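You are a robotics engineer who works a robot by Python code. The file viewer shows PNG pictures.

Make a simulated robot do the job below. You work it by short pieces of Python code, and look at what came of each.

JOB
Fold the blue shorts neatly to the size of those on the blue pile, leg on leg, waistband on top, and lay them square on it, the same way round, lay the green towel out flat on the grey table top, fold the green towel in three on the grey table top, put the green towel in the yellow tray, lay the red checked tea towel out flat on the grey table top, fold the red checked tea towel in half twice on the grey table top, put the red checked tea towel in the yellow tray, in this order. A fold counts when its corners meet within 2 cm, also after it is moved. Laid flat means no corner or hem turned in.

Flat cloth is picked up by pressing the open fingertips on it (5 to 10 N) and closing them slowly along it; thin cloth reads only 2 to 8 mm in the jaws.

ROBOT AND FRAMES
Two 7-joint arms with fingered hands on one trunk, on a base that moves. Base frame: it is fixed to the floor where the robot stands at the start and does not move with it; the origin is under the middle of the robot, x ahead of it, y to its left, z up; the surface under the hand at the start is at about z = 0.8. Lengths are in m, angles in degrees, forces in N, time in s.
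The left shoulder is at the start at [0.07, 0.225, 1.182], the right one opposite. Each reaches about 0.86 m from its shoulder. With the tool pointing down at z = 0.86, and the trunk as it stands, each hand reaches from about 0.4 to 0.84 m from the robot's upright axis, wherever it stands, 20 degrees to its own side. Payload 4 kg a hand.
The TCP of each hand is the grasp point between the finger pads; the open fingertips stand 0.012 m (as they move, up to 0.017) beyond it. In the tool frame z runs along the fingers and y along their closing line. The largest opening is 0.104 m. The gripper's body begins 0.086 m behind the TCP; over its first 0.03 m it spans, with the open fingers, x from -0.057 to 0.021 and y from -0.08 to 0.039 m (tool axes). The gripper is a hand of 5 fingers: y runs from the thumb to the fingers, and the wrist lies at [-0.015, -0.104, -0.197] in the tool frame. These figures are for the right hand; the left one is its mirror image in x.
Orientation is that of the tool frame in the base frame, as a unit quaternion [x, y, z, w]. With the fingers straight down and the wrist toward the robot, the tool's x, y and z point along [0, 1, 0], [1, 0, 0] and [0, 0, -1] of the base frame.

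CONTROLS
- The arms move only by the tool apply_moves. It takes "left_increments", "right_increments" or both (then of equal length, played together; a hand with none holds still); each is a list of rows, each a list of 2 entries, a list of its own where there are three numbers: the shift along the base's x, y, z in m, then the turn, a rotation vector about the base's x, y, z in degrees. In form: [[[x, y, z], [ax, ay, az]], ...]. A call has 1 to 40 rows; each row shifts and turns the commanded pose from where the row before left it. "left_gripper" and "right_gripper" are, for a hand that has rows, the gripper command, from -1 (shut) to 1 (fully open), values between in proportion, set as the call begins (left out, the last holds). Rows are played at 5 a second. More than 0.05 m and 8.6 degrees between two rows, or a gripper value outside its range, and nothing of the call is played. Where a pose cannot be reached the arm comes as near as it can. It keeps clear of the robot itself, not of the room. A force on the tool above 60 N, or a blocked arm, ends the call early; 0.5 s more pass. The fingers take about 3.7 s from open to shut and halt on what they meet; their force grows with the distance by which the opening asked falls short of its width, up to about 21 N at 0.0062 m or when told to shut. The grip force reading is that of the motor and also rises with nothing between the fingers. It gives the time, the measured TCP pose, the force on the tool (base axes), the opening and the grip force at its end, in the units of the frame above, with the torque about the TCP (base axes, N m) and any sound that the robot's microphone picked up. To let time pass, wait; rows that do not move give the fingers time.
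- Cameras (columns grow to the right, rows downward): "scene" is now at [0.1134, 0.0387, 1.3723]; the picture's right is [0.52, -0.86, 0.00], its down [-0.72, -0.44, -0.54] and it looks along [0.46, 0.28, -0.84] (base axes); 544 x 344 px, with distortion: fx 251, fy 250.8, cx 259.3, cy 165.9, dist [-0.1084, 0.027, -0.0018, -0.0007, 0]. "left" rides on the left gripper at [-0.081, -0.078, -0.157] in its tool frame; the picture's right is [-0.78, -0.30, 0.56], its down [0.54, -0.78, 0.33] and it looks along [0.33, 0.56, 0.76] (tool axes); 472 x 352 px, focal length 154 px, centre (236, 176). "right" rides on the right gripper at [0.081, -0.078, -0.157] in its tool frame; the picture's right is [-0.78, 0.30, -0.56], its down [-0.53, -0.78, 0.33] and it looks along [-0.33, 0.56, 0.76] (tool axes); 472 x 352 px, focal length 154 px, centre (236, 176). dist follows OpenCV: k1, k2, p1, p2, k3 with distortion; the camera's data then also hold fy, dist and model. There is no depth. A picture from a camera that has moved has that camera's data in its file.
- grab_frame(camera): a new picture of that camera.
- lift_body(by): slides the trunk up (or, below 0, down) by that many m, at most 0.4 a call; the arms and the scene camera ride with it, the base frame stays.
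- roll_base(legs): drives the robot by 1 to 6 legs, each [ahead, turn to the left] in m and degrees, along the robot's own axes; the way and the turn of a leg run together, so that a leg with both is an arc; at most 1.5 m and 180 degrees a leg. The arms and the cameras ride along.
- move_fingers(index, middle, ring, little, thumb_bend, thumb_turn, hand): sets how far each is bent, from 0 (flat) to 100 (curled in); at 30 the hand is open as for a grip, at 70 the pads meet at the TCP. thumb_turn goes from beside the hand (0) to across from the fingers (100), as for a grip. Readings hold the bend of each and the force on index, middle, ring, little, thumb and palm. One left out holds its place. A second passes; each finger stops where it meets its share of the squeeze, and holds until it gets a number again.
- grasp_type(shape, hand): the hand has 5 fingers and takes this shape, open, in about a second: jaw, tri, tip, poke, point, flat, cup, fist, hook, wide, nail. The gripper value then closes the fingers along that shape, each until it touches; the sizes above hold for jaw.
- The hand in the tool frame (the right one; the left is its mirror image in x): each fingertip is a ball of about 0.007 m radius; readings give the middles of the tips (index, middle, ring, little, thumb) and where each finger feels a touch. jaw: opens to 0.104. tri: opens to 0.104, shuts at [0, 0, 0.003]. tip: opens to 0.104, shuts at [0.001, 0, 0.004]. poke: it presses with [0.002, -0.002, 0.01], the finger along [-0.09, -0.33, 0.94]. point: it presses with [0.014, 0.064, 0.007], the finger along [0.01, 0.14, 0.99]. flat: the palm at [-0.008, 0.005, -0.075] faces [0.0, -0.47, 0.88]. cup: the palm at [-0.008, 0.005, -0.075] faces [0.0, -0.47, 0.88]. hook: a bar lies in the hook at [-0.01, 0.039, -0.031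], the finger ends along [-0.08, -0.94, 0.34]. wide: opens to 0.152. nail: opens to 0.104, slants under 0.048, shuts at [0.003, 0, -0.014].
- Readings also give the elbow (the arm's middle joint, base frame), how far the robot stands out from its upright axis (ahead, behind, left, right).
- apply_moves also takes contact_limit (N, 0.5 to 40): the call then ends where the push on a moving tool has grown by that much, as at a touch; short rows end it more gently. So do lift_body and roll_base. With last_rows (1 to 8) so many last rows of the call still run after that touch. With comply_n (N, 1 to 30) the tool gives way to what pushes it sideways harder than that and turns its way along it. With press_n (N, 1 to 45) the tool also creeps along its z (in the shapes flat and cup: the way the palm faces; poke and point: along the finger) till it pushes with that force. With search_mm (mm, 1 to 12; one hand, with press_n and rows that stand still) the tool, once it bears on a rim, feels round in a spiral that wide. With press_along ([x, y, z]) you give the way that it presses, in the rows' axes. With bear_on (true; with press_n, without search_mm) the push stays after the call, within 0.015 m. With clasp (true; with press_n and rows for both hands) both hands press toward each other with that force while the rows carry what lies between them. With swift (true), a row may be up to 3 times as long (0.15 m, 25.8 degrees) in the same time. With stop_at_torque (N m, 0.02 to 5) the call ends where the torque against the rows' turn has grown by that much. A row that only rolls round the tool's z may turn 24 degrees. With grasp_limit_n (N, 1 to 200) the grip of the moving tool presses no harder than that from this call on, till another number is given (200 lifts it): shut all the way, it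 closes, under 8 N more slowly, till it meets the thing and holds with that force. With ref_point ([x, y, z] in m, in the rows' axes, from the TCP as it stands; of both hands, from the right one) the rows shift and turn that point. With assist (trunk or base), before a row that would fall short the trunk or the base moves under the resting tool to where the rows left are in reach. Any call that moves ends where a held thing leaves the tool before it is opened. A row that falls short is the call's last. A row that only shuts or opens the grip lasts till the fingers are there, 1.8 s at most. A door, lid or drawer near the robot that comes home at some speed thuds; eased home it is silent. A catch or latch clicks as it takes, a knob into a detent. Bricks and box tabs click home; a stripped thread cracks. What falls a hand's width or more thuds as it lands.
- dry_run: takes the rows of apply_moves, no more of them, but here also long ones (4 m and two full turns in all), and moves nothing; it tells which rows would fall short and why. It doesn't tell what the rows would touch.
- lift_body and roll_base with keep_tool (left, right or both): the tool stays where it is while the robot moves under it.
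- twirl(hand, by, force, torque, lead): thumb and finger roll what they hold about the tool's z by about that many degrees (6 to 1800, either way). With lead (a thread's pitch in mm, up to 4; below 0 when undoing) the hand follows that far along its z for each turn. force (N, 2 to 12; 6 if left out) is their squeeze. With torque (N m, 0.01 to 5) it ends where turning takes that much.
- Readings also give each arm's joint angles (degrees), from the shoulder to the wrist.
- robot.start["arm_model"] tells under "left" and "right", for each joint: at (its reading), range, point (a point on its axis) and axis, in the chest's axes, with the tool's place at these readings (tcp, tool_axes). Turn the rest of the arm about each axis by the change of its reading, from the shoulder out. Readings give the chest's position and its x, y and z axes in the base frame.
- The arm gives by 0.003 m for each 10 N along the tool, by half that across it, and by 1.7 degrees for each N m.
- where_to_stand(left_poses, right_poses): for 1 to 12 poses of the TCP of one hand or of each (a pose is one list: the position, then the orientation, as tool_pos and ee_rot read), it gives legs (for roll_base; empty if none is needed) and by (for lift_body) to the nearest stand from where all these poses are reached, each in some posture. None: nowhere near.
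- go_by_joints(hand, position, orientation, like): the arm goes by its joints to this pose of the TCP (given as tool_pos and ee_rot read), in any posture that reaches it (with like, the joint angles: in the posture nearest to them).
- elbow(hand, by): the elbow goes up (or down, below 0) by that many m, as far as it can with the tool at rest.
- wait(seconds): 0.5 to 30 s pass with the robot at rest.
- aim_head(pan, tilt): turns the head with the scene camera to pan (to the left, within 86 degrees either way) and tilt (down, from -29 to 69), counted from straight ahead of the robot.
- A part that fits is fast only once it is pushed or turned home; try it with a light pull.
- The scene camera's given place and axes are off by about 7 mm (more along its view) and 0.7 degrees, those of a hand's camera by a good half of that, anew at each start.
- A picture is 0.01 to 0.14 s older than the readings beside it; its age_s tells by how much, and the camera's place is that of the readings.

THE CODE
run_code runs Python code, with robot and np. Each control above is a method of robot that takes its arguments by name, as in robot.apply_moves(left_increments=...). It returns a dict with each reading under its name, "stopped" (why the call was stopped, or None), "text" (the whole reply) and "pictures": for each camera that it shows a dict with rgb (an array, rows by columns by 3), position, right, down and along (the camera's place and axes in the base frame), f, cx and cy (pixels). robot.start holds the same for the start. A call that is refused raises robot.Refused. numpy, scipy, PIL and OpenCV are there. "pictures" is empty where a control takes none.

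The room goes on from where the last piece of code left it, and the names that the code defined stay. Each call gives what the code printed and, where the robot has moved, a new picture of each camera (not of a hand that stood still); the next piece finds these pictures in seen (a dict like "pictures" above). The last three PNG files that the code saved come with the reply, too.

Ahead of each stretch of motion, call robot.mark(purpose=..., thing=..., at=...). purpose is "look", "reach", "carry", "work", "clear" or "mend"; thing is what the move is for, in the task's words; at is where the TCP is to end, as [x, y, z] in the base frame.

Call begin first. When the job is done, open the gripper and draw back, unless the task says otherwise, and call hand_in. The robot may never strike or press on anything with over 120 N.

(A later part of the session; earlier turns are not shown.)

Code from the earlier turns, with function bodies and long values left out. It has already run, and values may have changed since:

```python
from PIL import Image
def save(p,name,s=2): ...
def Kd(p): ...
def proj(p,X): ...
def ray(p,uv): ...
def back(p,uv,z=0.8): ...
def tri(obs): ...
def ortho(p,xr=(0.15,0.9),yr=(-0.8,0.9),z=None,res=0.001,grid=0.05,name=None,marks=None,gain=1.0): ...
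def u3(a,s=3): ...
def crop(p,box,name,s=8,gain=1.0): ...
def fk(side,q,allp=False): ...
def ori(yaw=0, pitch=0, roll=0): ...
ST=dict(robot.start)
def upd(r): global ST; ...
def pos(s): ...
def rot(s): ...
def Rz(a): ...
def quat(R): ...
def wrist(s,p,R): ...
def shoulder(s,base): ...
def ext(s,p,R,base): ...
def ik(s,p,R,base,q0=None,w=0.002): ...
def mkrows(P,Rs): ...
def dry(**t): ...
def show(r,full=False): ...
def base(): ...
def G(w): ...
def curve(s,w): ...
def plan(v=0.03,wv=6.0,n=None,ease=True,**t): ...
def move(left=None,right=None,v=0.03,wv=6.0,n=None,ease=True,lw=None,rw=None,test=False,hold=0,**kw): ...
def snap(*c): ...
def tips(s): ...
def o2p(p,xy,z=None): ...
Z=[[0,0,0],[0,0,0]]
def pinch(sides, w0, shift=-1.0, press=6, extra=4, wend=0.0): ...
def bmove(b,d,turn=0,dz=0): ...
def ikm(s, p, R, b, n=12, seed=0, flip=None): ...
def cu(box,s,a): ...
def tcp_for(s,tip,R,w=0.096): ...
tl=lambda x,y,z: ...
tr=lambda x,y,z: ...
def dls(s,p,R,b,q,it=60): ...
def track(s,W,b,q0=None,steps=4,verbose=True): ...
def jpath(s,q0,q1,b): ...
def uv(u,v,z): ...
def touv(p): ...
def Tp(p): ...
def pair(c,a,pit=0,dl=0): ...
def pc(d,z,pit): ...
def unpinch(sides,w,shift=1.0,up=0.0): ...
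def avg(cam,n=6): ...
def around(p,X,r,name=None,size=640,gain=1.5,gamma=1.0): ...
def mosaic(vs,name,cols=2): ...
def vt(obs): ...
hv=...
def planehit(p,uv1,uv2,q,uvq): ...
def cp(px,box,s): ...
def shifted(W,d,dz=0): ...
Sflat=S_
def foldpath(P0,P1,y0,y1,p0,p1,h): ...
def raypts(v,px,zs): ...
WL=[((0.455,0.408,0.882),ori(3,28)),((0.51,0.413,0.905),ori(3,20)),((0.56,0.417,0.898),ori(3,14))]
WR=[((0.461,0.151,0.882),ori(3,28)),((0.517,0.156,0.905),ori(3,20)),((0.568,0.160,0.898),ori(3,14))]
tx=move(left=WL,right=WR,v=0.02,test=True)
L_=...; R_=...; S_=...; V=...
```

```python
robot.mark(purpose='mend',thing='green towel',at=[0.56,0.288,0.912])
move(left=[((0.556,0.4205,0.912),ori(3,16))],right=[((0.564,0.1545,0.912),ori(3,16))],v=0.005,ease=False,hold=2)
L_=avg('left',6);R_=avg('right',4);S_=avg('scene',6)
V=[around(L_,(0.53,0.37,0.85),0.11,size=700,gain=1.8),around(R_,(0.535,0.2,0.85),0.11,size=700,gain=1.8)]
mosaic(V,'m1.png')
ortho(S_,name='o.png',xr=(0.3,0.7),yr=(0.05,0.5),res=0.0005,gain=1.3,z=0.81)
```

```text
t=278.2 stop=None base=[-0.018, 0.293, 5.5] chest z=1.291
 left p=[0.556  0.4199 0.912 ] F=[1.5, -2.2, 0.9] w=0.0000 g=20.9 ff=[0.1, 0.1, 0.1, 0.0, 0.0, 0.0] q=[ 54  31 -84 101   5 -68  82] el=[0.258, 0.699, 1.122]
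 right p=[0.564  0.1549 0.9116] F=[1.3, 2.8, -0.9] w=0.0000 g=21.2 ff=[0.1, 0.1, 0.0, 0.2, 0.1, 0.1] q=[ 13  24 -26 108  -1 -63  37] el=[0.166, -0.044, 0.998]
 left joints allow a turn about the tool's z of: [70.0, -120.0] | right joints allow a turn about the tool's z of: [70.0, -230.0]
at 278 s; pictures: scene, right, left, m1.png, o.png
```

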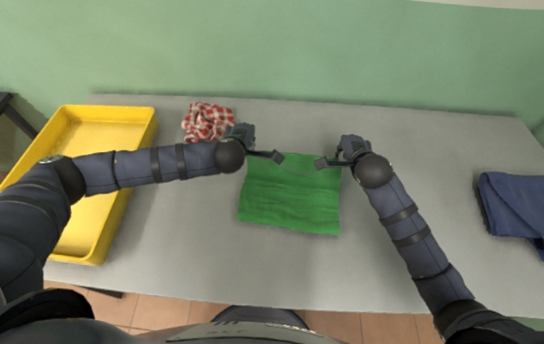

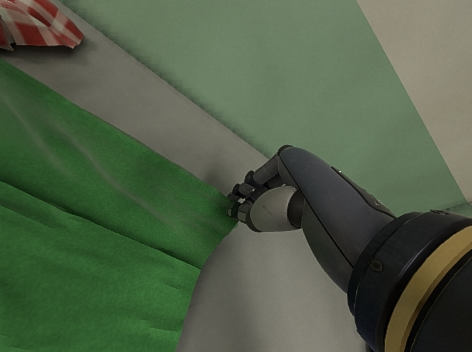

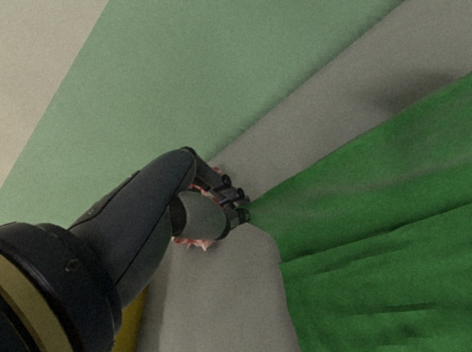

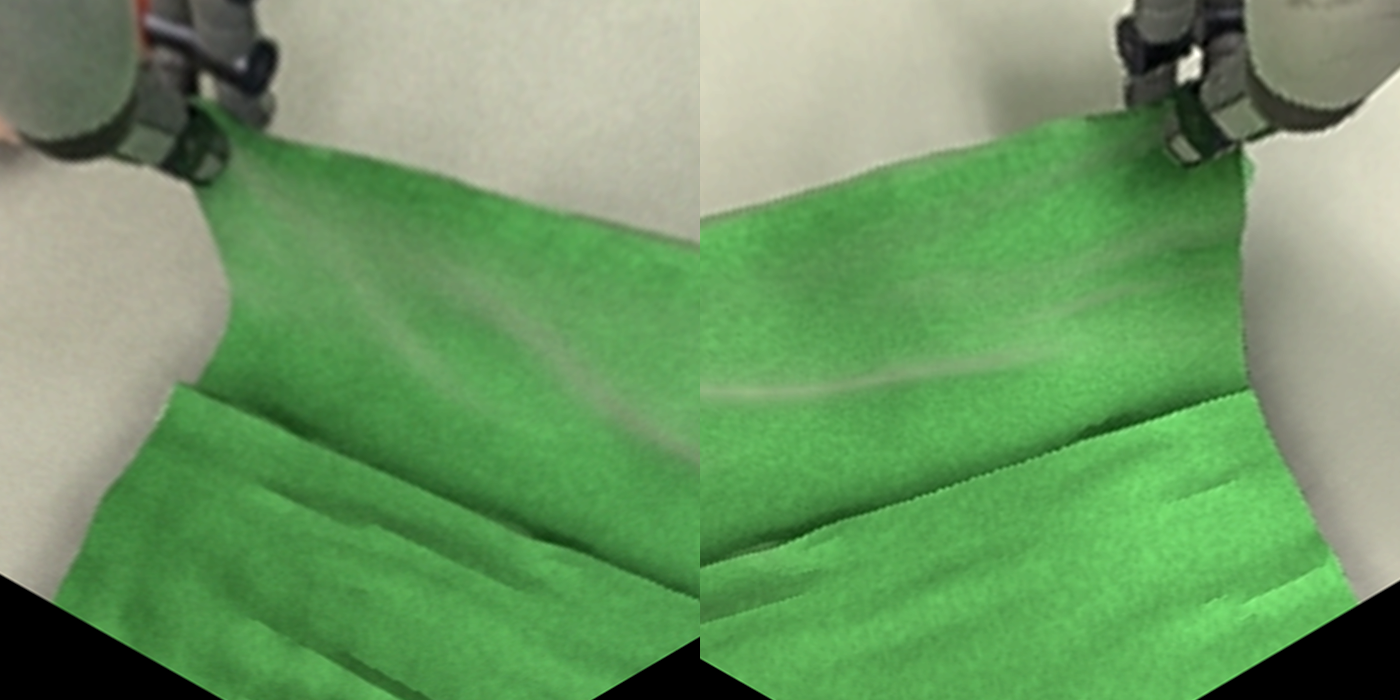

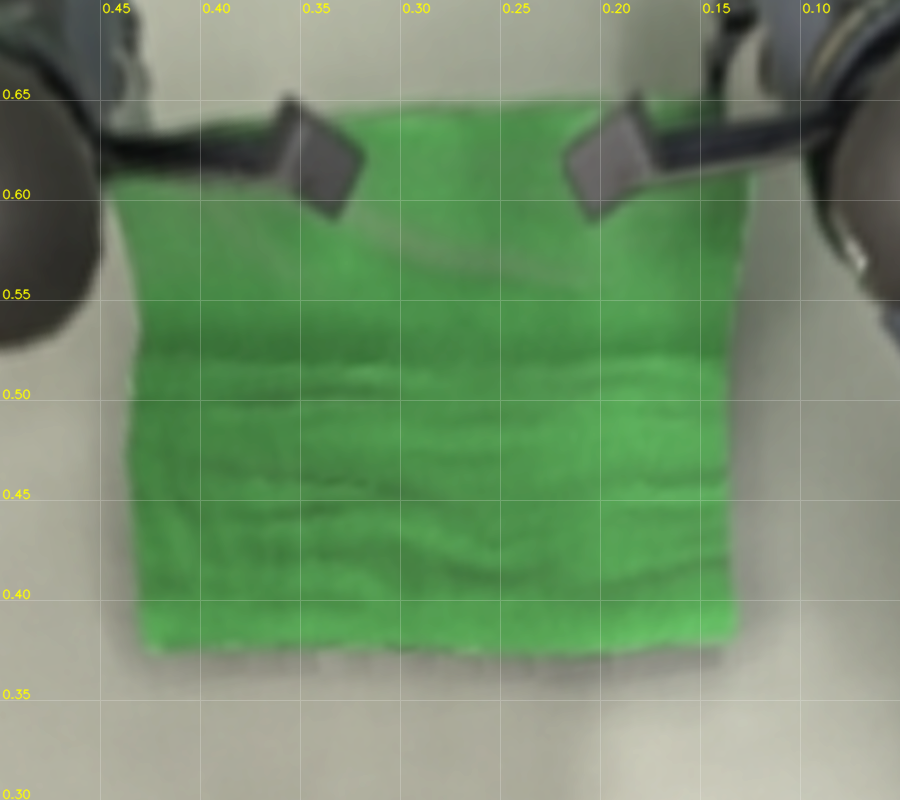

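```python
prof=[(0.508,0.921,0.0035,21),(0.455,0.901,0.007,29),(0.420,0.867,0.0095,35),(0.405,0.846,0.0105,38)]
WL=[((x,0.4203-dy,z),ori(3,p)) for x,z,dy,p in prof]
WR=[((x+0.006,0.1556-dy,z),ori(3,p)) for x,z,dy,p in prof]
tx=move(left=WL,right=WR,v=0.016,test=True)
if 'every row' in tx:
    robot.mark(purpose='work',thing='green towel',at=[0.408,0.277,0.846])
    move(left=WL,right=WR,v=0.016)
    L_=avg('left',6);R_=avg('right',4);S_=avg('scene',4)
    V=[around(L_,pos('left')+[0,-0.03,-0.015],0.1,size=700,gain=1.8),around(R_,pos('right')+[0,0.03,-0.015],0.1,size=700,gain=1.8)]
    mosaic(V,'m1.png')
    ortho(S_,name='o.png',xr=(0.3,0.65),yr=(0.05,0.5),res=0.0005,gain=1.3,z=0.815)
```

```text
14 rows: every row is in reach
t=281.6 stop=None base=[-0.018, 0.293, 5.5] chest z=1.290
 left p=[0.4046 0.4099 0.8458] F=[1.3, 0.3, 1.6] w=0.0000 g=21.2 ff=[0.0, 0.1, 0.0, 0.1, 0.0, 0.0] q=[  33   33 -101  108  -48  -85  107] el=[0.171, 0.7031, 1.048]
 right p=[0.4106 0.1455 0.8464] F=[0.1, 2.8, -0.5] w=0.0000 g=20.7 ff=[0.1, 0.1, 0.0, 0.0, 0.0, 0.0] q=[-30  13 -15 115 -66 -22  73] el=[-0.069, -0.005, 1.002]
 left joints allow a turn about the tool's z of: [120.0, -140.0] | right joints allow a turn about the tool's z of: [30.0, -310.0]
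at 282 s; pictures: scene, right, left, m1.png, o.png
```

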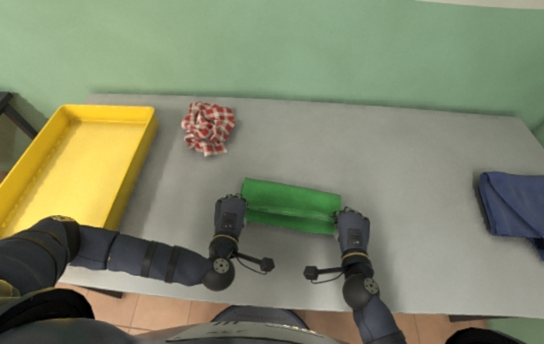

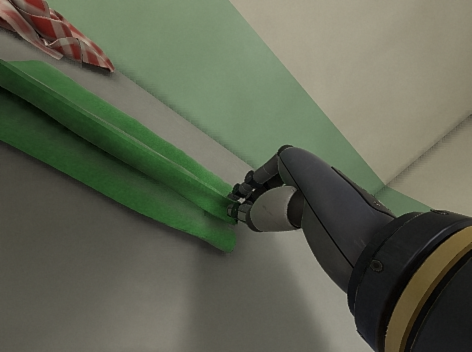

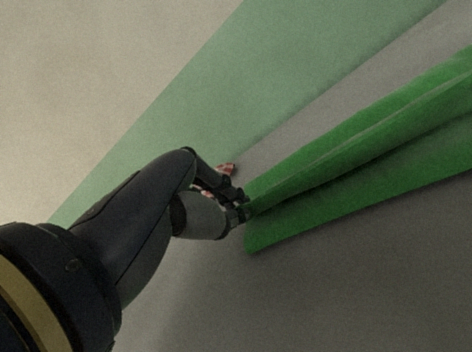

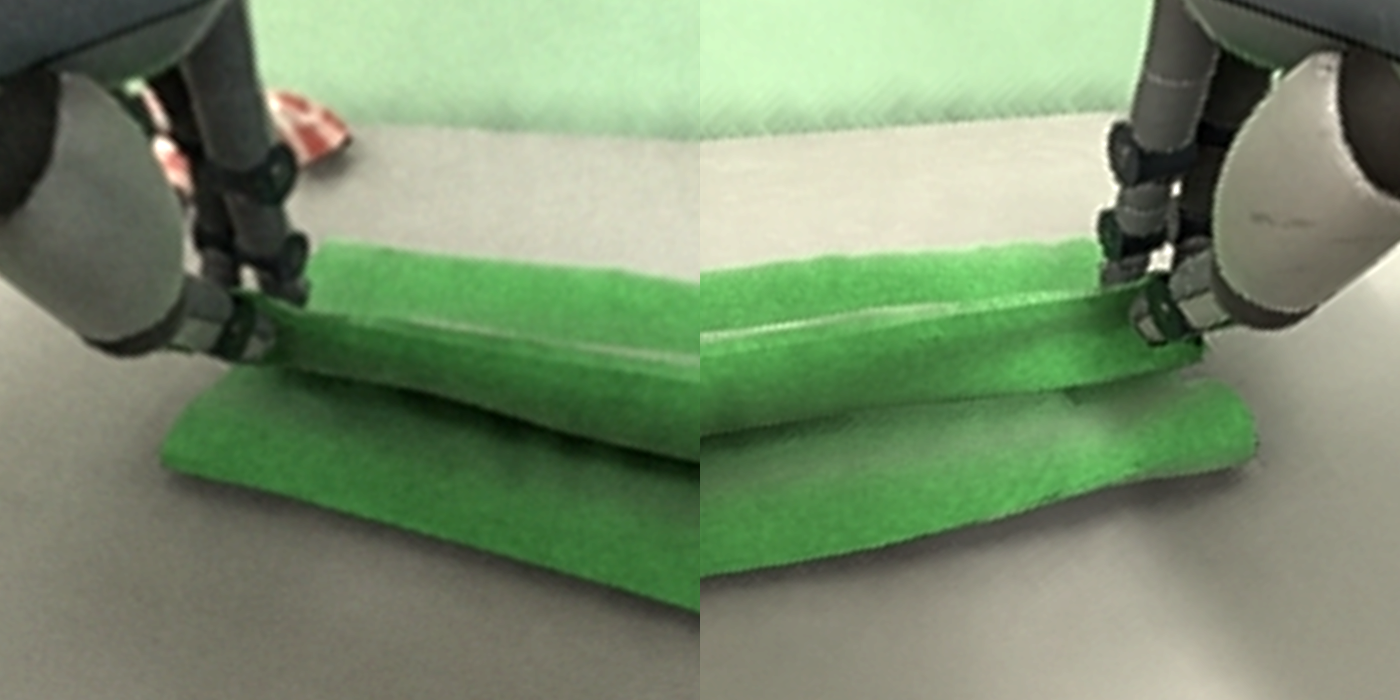

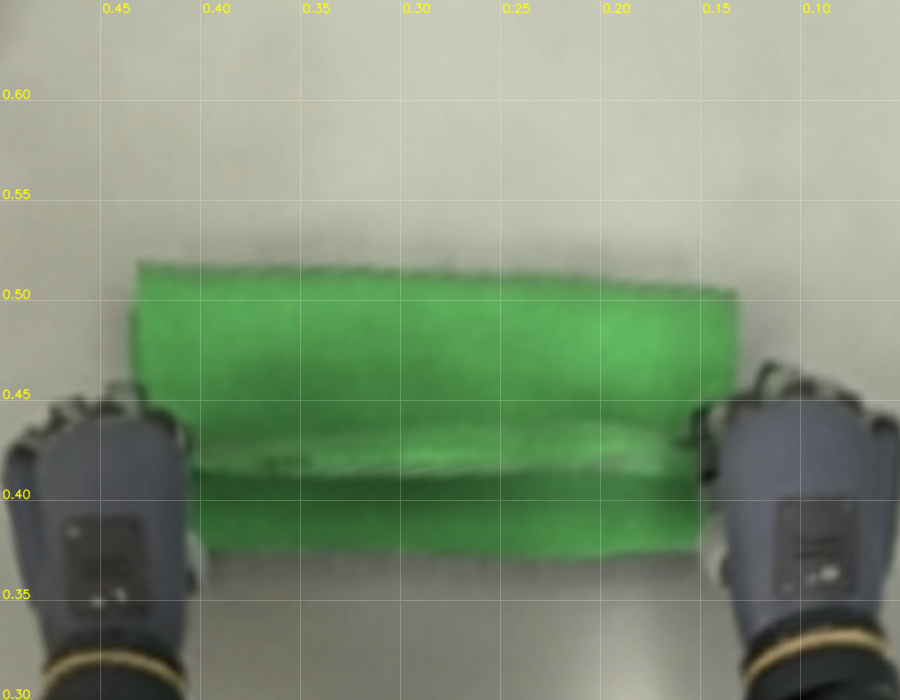

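```python
WL=[((0.395,0.4085,0.835),ori(3,41))]
WR=[((0.399,0.1465,0.837),ori(3,41))]
tx=move(left=WL,right=WR,v=0.006,wv=2,test=True)
if 'every row' in tx:
    robot.mark(purpose='work',thing='green towel',at=[0.397,0.277,0.836])
    move(left=WL,right=WR,v=0.006,wv=2,ease=False)
    robot.mark(purpose='clear',thing='green towel',at=[0.39,0.277,0.845])
    unpinch(['left','right'],0.028,shift=0.6,up=0.009)
    L_=avg('left',6);R_=avg('right',4);S_=avg('scene',4)
    V=[around(L_,(0.39,0.385,0.82),0.09,size=700,gain=2.0),around(R_,(0.395,0.17,0.82),0.09,size=700,gain=2.0)]
    mosaic(V,'m1.png')
    ortho(S_,name='o.png',xr=(0.3,0.65),yr=(0.05,0.5),res=0.0005,gain=1.3,z=0.815)
```

```text
5 rows: every row is in reach
t=282.7 stop=None base=[-0.018, 0.293, 5.5] chest z=1.291
 left p=[0.3947 0.4087 0.8347] F=[0.6, -0.1, 0.3] w=0.0000 g=21.1 ff=[0.0, 0.0, 0.0, 0.1, 0.0, 0.0] q=[  31   32 -103  105  -53  -86  110] el=[0.1639, 0.696, 1.04]
 right p=[0.3992 0.1456 0.8369] F=[0.3, 2.9, -1.5] w=0.0000 g=21.0 ff=[0.2, 0.0, 0.0, 0.1, 0.0, 0.1] q=[-32  13 -16 111 -90 -22  97] el=[-0.078, -0.005, 1.007]
 left joints allow a turn about the tool's z of: [310.0, -140.0] | right joints allow a turn about the tool's z of: [40.0, -300.0]
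t=283.9 stop=None base=[-0.018, 0.293, 5.5] chest z=1.291
 left p=[0.4033 0.4096 0.8435] F=[-0.8, 1.2, 0.6] w=0.0302 g=0.0 ff=[0.1, 0.0, 0.0, 0.0, 0.0, 0.0] q=[  32   32 -102  106  -52  -86  109] el=[0.167, 0.699, 1.044]
 right p=[0.4072 0.1468 0.8459] F=[-0.7, 1.4, -1.6] w=0.0281 g=0.0 ff=[0.1, 0.0, 0.1, 0.1, 0.0, 0.1] q=[-31  12 -16 112 -84 -21  91] el=[-0.075, -0.001, 1.005]
 left joints allow a turn about the tool's z of: [320.0, -140.0] | right joints allow a turn about the tool's z of: [40.0, -300.0]
at 284 s; pictures: scene, right, left, m1.png, o.png
```

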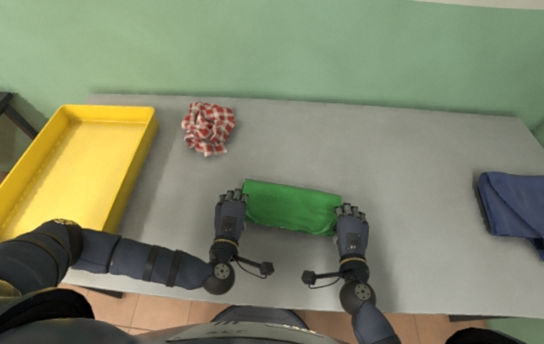

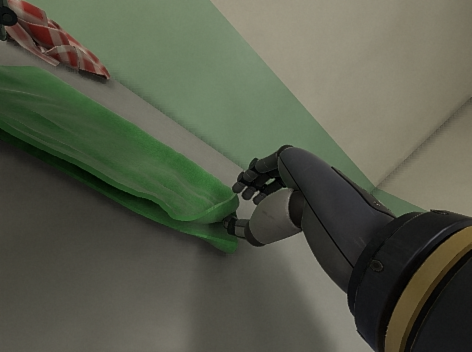

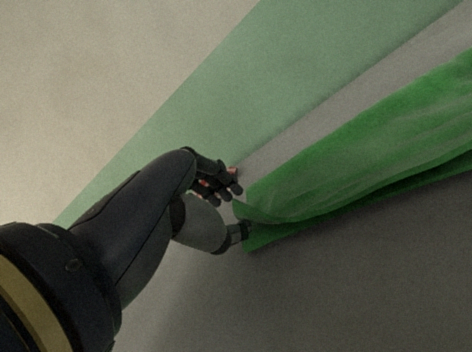

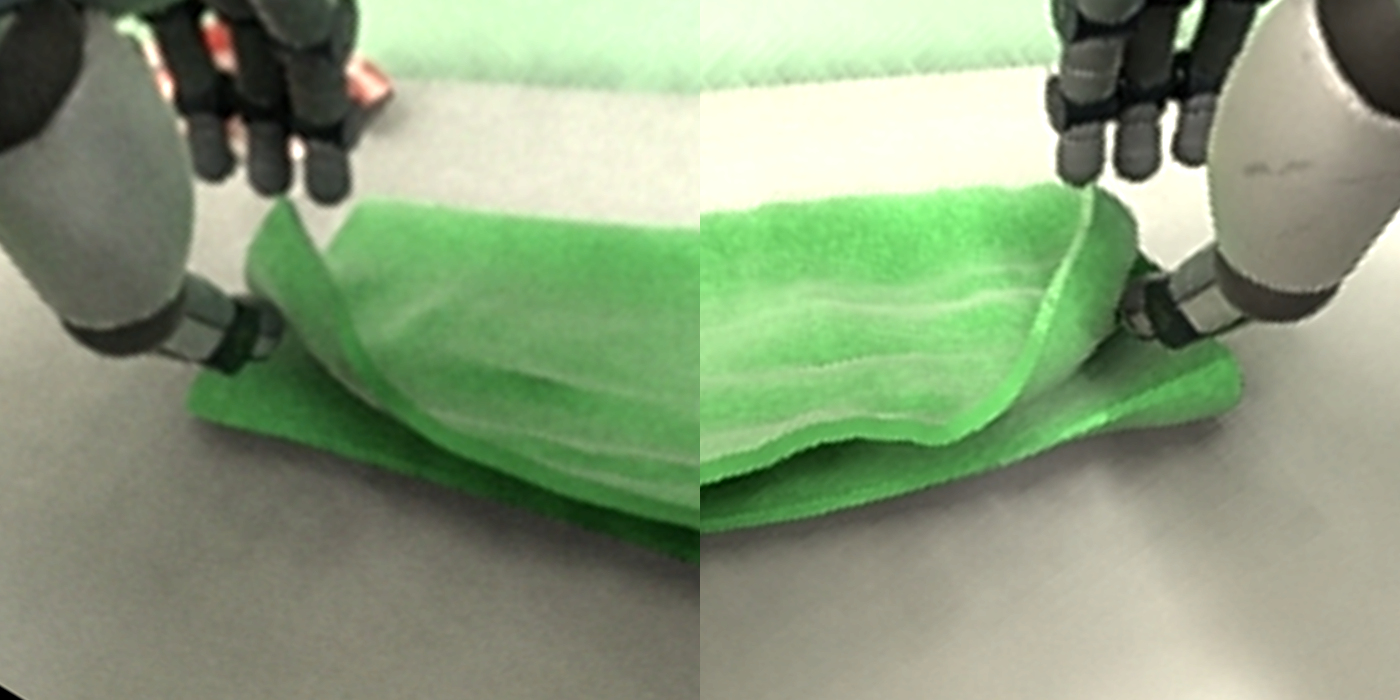

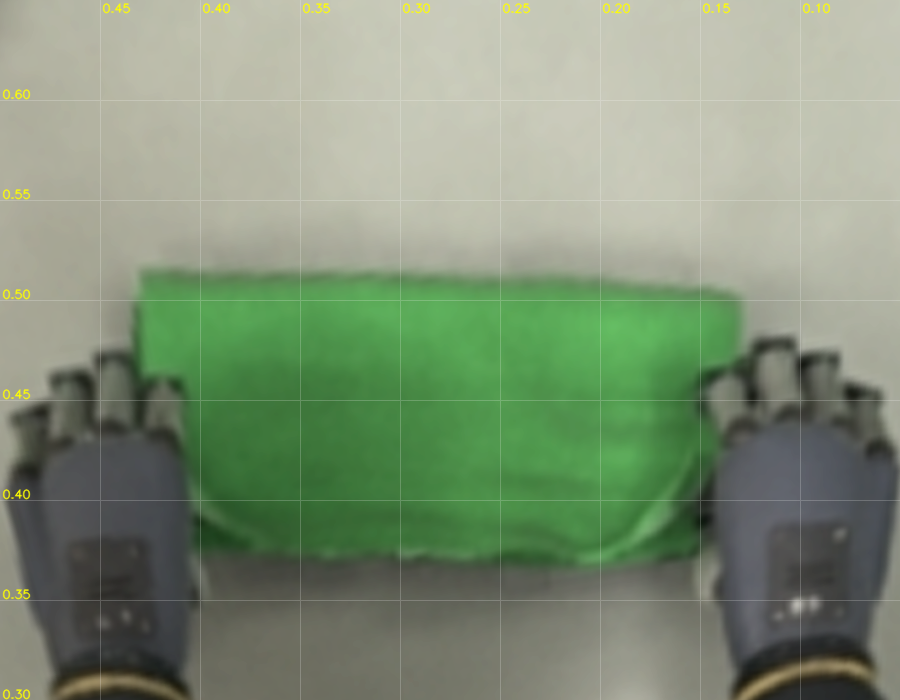

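```python
WL=[((0.375,0.411,0.842),ori(3,38)),((0.352,0.411,0.850),ori(3,28)),((0.35,0.408,0.875),ori(2,15))]
WR=[((0.378,0.144,0.844),ori(3,38)),((0.354,0.144,0.852),ori(3,28)),((0.35,0.147,0.875),ori(2,15))]
tx=move(left=WL,right=WR,v=0.012,test=True)
if 'every row' in tx:
    robot.mark(purpose='clear',thing='green towel',at=[0.35,0.277,0.875])
    move(left=WL,right=WR,v=0.012,lw=0.04,rw=0.04)
    L_=avg('left',6);R_=avg('right',4);S_=avg('scene',6)
    V=[around(L_,(0.39,0.385,0.82),0.09,size=700,gain=2.0),around(R_,(0.395,0.17,0.82),0.09,size=700,gain=2.0)]
    mosaic(V,'m1.png')
    ortho(S_,name='o.png',xr=(0.3,0.65),yr=(0.05,0.5),res=0.0005,gain=1.3,z=0.815)
```

```text
9 rows: every row is in reach
t=286.6 stop=None base=[-0.018, 0.293, 5.5] chest z=1.290
 left p=[0.35   0.4082 0.8755] F=[0.0, 1.5, 0.2] w=0.0416 g=0.0 ff=[0.1, 0.1, 0.0, 0.0, 0.0, 0.0] q=[ 36  38 -95 128 -19 -88  92] el=[0.175, 0.727, 1.07]
 right p=[0.3503 0.1464 0.8754] F=[1.0, 0.5, -2.2] w=0.0403 g=0.2 ff=[0.0, 0.1, 0.0, 0.0, 0.0, 0.0] q=[-27  27 -25 134 -26 -58  48] el=[-0.036, -0.077, 1.019]
 left joints allow a turn about the tool's z of: [100.0, -80.0] | right joints allow a turn about the tool's z of: [50.0, -310.0]
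at 287 s; pictures: scene, right, left, m1.png, o.png
```

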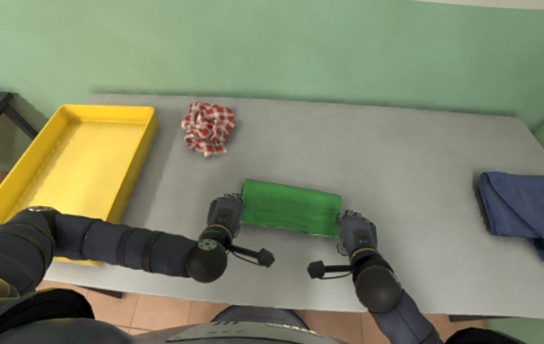

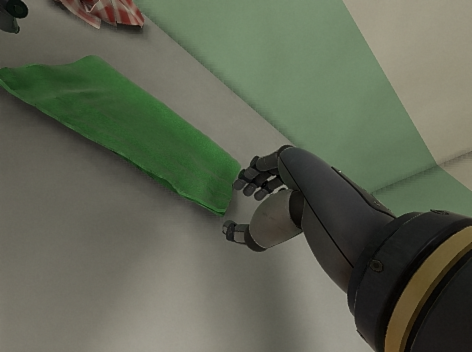

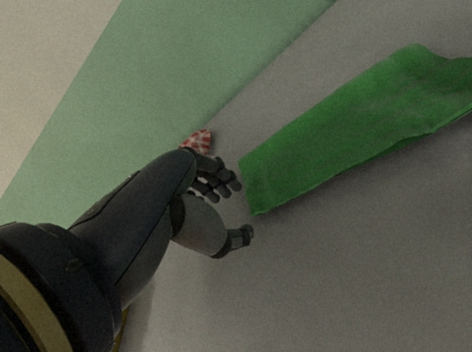

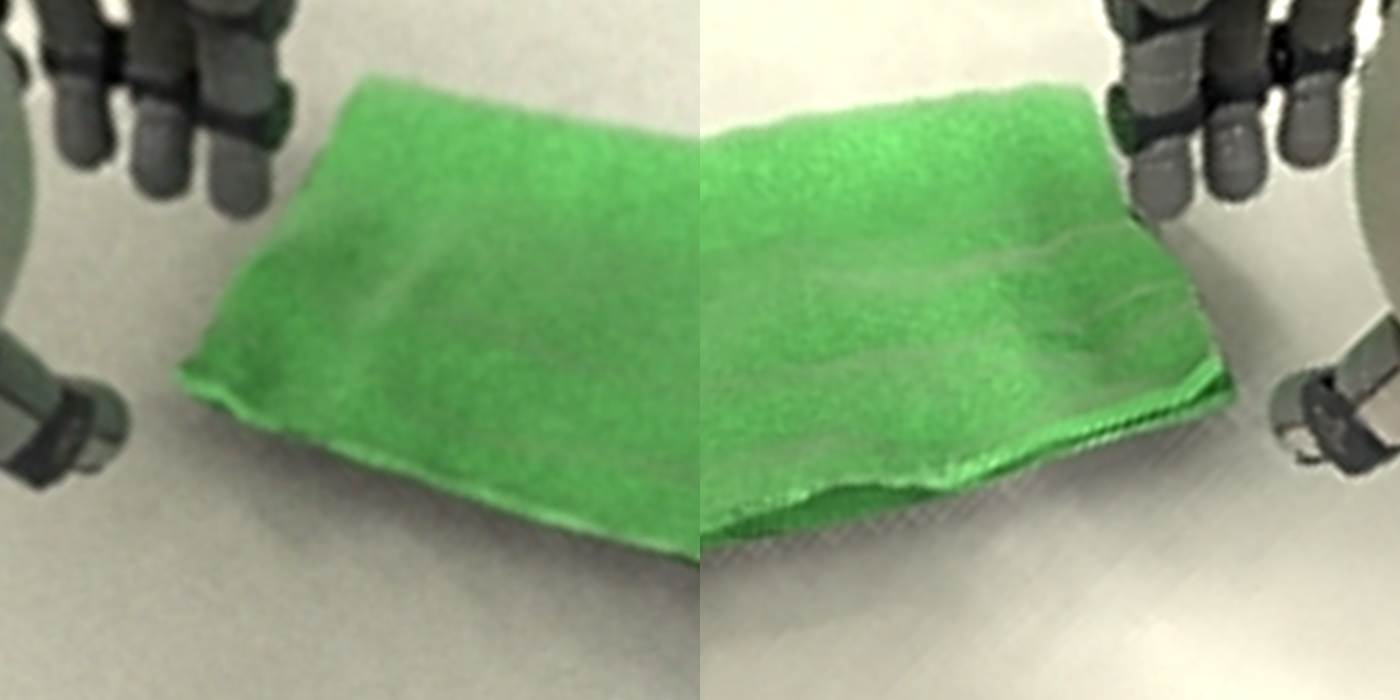

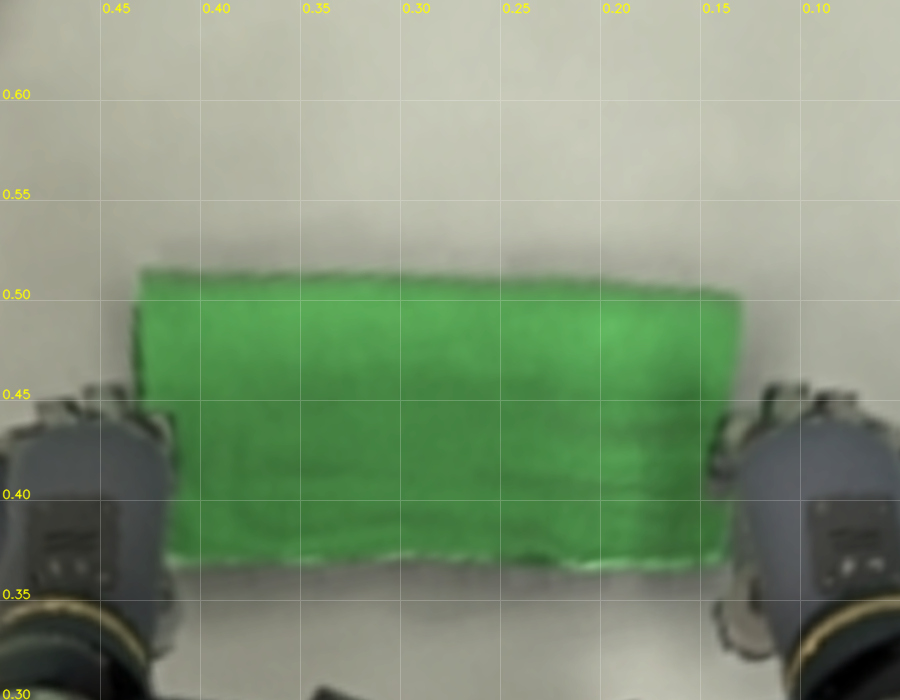

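```python
Sg=S_
a=ortho(L_,name='ol.png',xr=(0.32,0.56),yr=(0.08,0.48),res=0.0005,gain=1.9,z=0.815,grid=0.02)
b=ortho(R_,name='or.png',xr=(0.32,0.56),yr=(0.08,0.48),res=0.0005,gain=1.9,z=0.815,grid=0.02)
ortho(Sflat,name='t1.png',xr=(0.05,0.8),yr=(0.62,1.25),res=0.001,z=0.90)
ortho(Sflat,name='t2.png',xr=(0.05,0.8),yr=(0.62,1.25),res=0.001,z=0.806)
Image.fromarray(np.hstack([np.array(Image.open('t1.png')),np.array(Image.open('t2.png'))])).save('t.png')
Image.fromarray(np.vstack([np.array(Image.open('ol.png')),np.array(Image.open('or.png'))])).save('o.png')
crop(Sflat,(0,80,200,290),'c.png',5)
print({k:v for k,v in ST.items() if 'stand' in k})
```

```text
{'stands out': [0.43, 0.27, 0.48, 0.44]}
at 287 s; pictures: t.png, o.png, c.png
```

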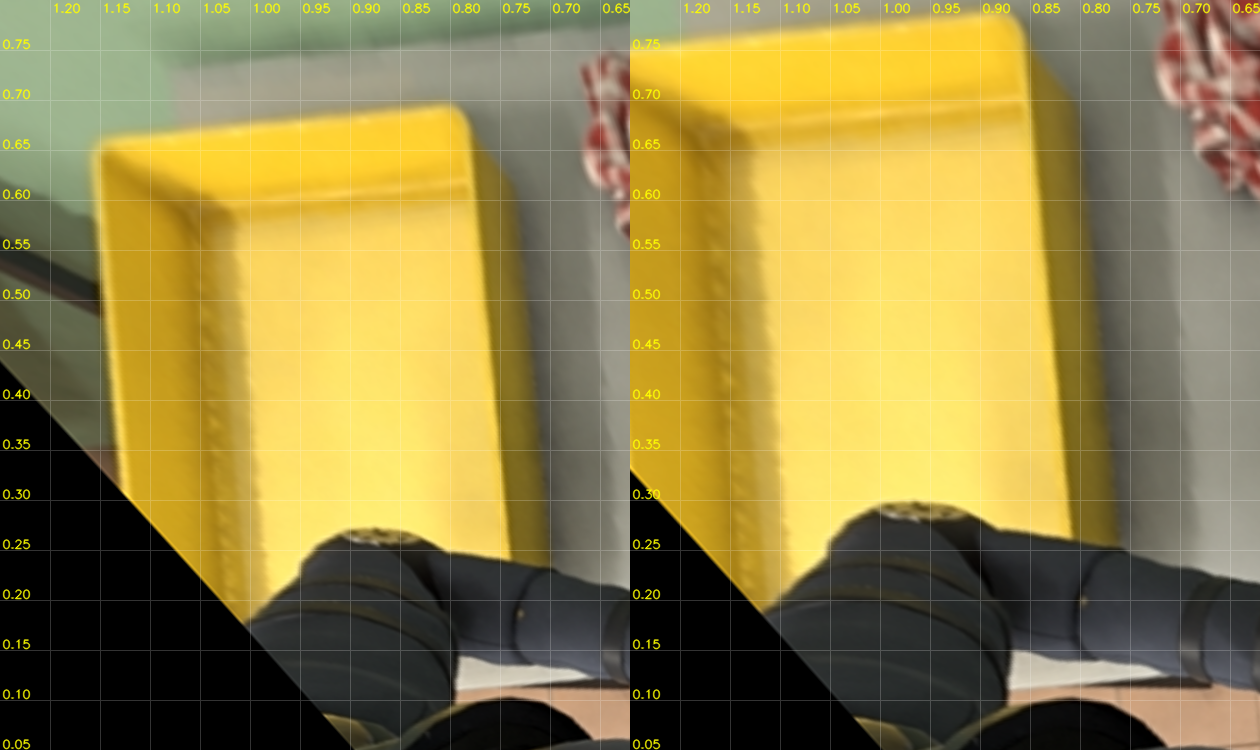

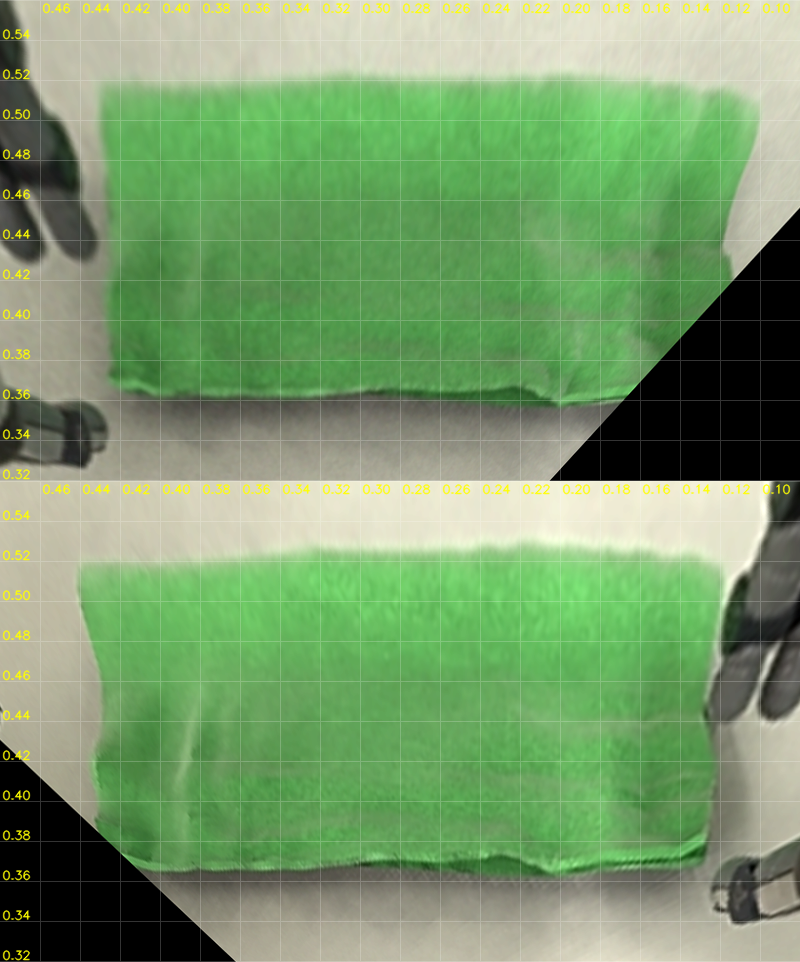

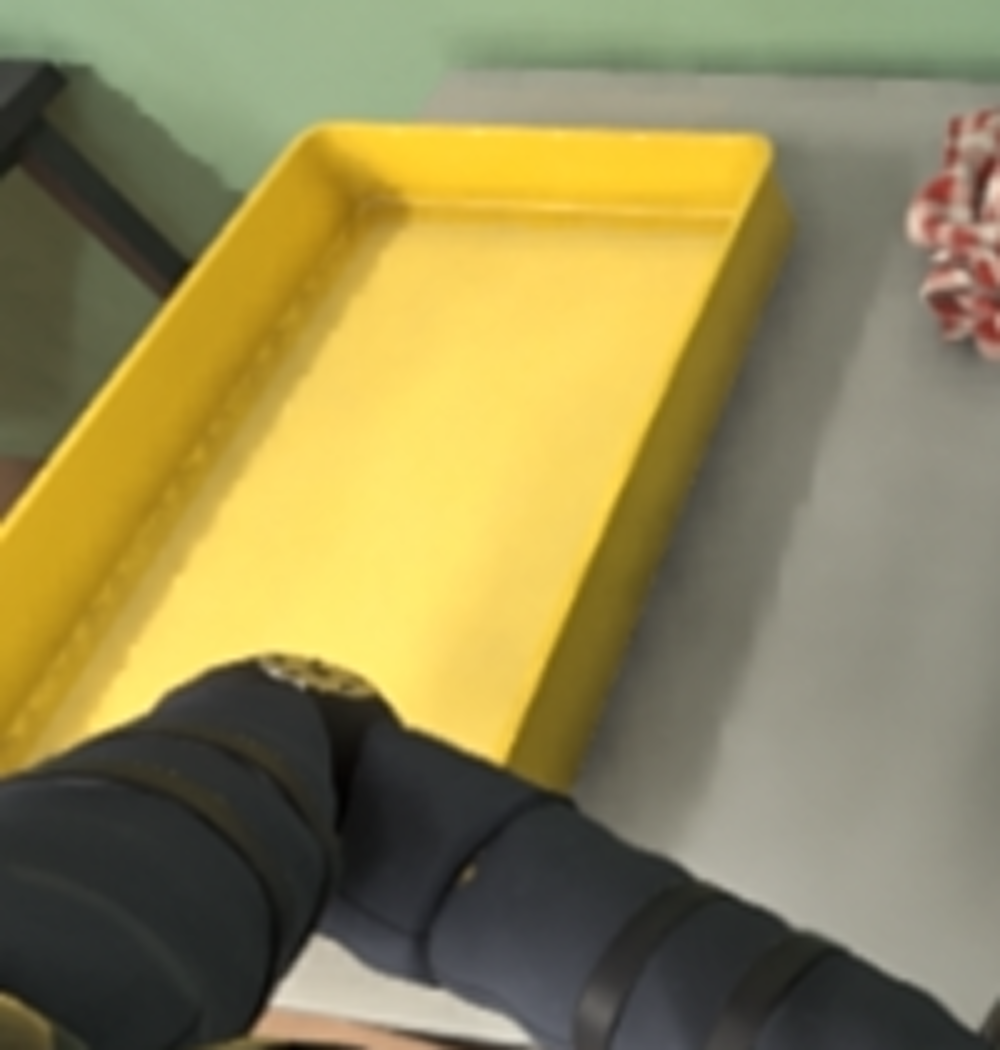

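```python
WL=[((0.372,0.390,0.85),ori(-3,11)),((0.3775,0.386,0.824),ori(-3,10))]
WR=[((0.377,0.164,0.85),ori(3,11)),((0.3825,0.168,0.824),ori(3,10))]
tx=move(left=WL,right=WR,v=0.015,test=True)
if 'every row' in tx:
    robot.mark(purpose='reach',thing='green towel',at=[0.38,0.277,0.818])
    move(left=WL,right=WR,v=0.015)
    show(robot.apply_moves(left_increments=[Z]*6,right_increments=[Z]*6,press_n=6))
    hv(0.06)
    print(tips('left'),tips('right'))
```

```text
7 rows: every row is in reach
t=288.5 stop=None base=[-0.018, 0.293, 5.5] chest z=1.291
 left p=[0.378  0.3852 0.8235] F=[1.5, 0.0, 0.9] w=0.0416 g=0.0 ff=[0.1, 0.1, 0.0, 0.0, 0.1, 0.0] q=[ 38  34 -94 115 -12 -76  90] el=[0.192, 0.707, 1.065]
 right p=[0.3824 0.168  0.8233] F=[0.9, 0.5, -1.0] w=0.0403 g=0.2 ff=[0.1, 0.1, 0.0, 0.0, 0.1, 0.1] q=[-18  23 -28 122 -20 -59  44] el=[0.006, -0.048, 0.992]
 left joints allow a turn about the tool's z of: [100.0, -90.0] | right joints allow a turn about the tool's z of: [50.0, -300.0]
t=290.2 stop=None base=[-0.018, 0.293, 5.5] chest z=1.291
 left p=[0.3788 0.3852 0.8171] F=[0.3, -0.1, 7.0] w=0.0398 g=0.1 ff=[0.0, 0.1, 0.0, 0.0, 4.4, 0.0] q=[ 38  34 -94 114 -12 -75  90] el=[0.191, 0.706, 1.063]
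 right p=[0.3835 0.1683 0.8173] F=[-0.4, -0.8, 6.7] w=0.0385 g=0.1 ff=[0.0, 0.0, 0.0, 0.1, 0.4, 0.0] q=[-17  22 -28 120 -20 -58  45] el=[0.006, -0.046, 0.991]
 left joints allow a turn about the tool's z of: [100.0, -90.0] | right joints allow a turn about the tool's z of: [50.0, -300.0]
[[0.4056 0.3785 0.818 ]
 [0.4069 0.3956 0.8174]
 [0.4082 0.4106 0.822 ]
 [0.4067 0.4263 0.8336]
 [0.3522 0.3868 0.8084]] [[0.4098 0.1763 0.8187]
 [0.4109 0.1586 0.8172]
 [0.4121 0.143  0.8224]
 [0.4113 0.1275 0.8346]
 [0.3579 0.1667 0.8095]]
at 290 s; pictures: scene, right, left, m1.png
```

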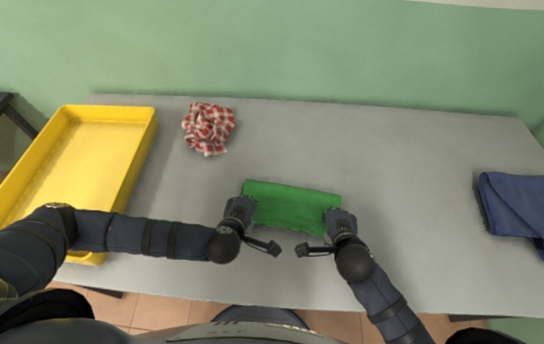

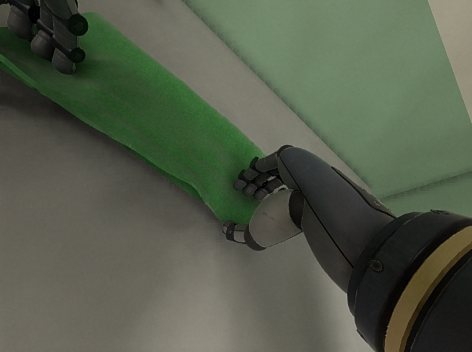

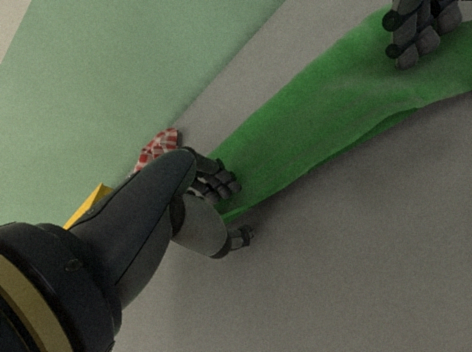

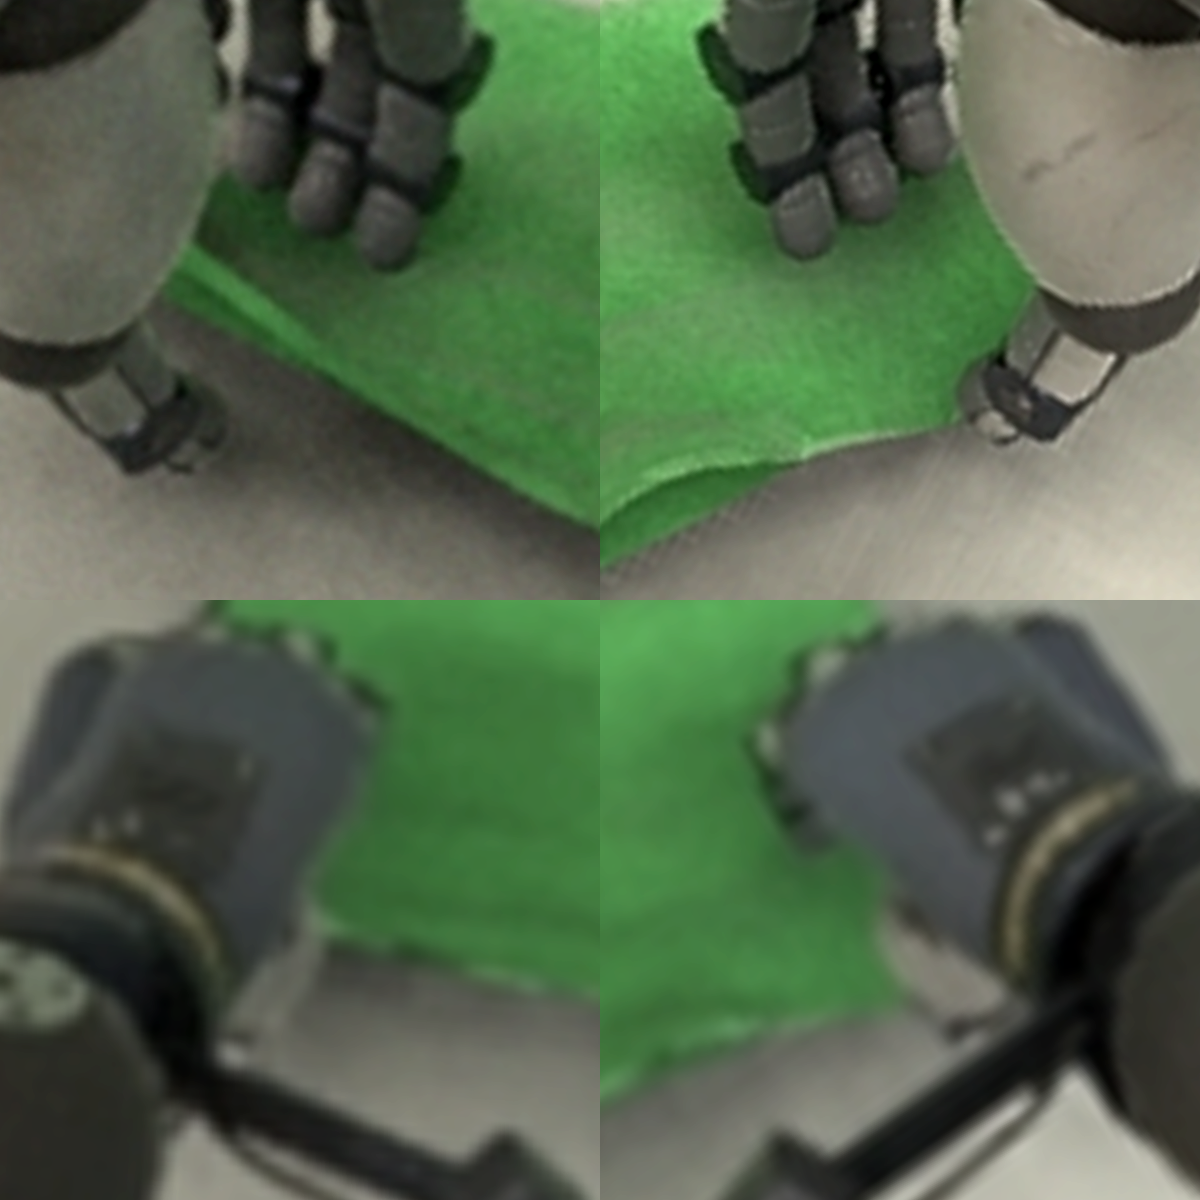

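```python
a=ortho(L_,name='ol.png',xr=(0.32,0.50),yr=(0.08,0.48),res=0.0004,gain=2.0,z=0.810,grid=0.02,marks=tips('left'))
b=ortho(R_,name='or.png',xr=(0.32,0.50),yr=(0.08,0.48),res=0.0004,gain=2.0,z=0.810,grid=0.02,marks=tips('right'))
Image.fromarray(np.vstack([np.array(Image.open('ol.png')),np.array(Image.open('or.png'))])).save('o.png')
L_=avg('left',10);R_=avg('right',8)
V=[around(R_,(0.365,0.175,0.81),0.045,size=700,gain=2.2),around(L_,(0.365,0.185,0.81),0.06,size=700,gain=2.4)]
mosaic(V,'m1.png')
ortho(S_,name='s.png',xr=(0.3,0.56),yr=(0.05,0.5),res=0.0005,gain=1.3,z=0.815)
```

```text
at 290 s; pictures: o.png, m1.png, s.png
```

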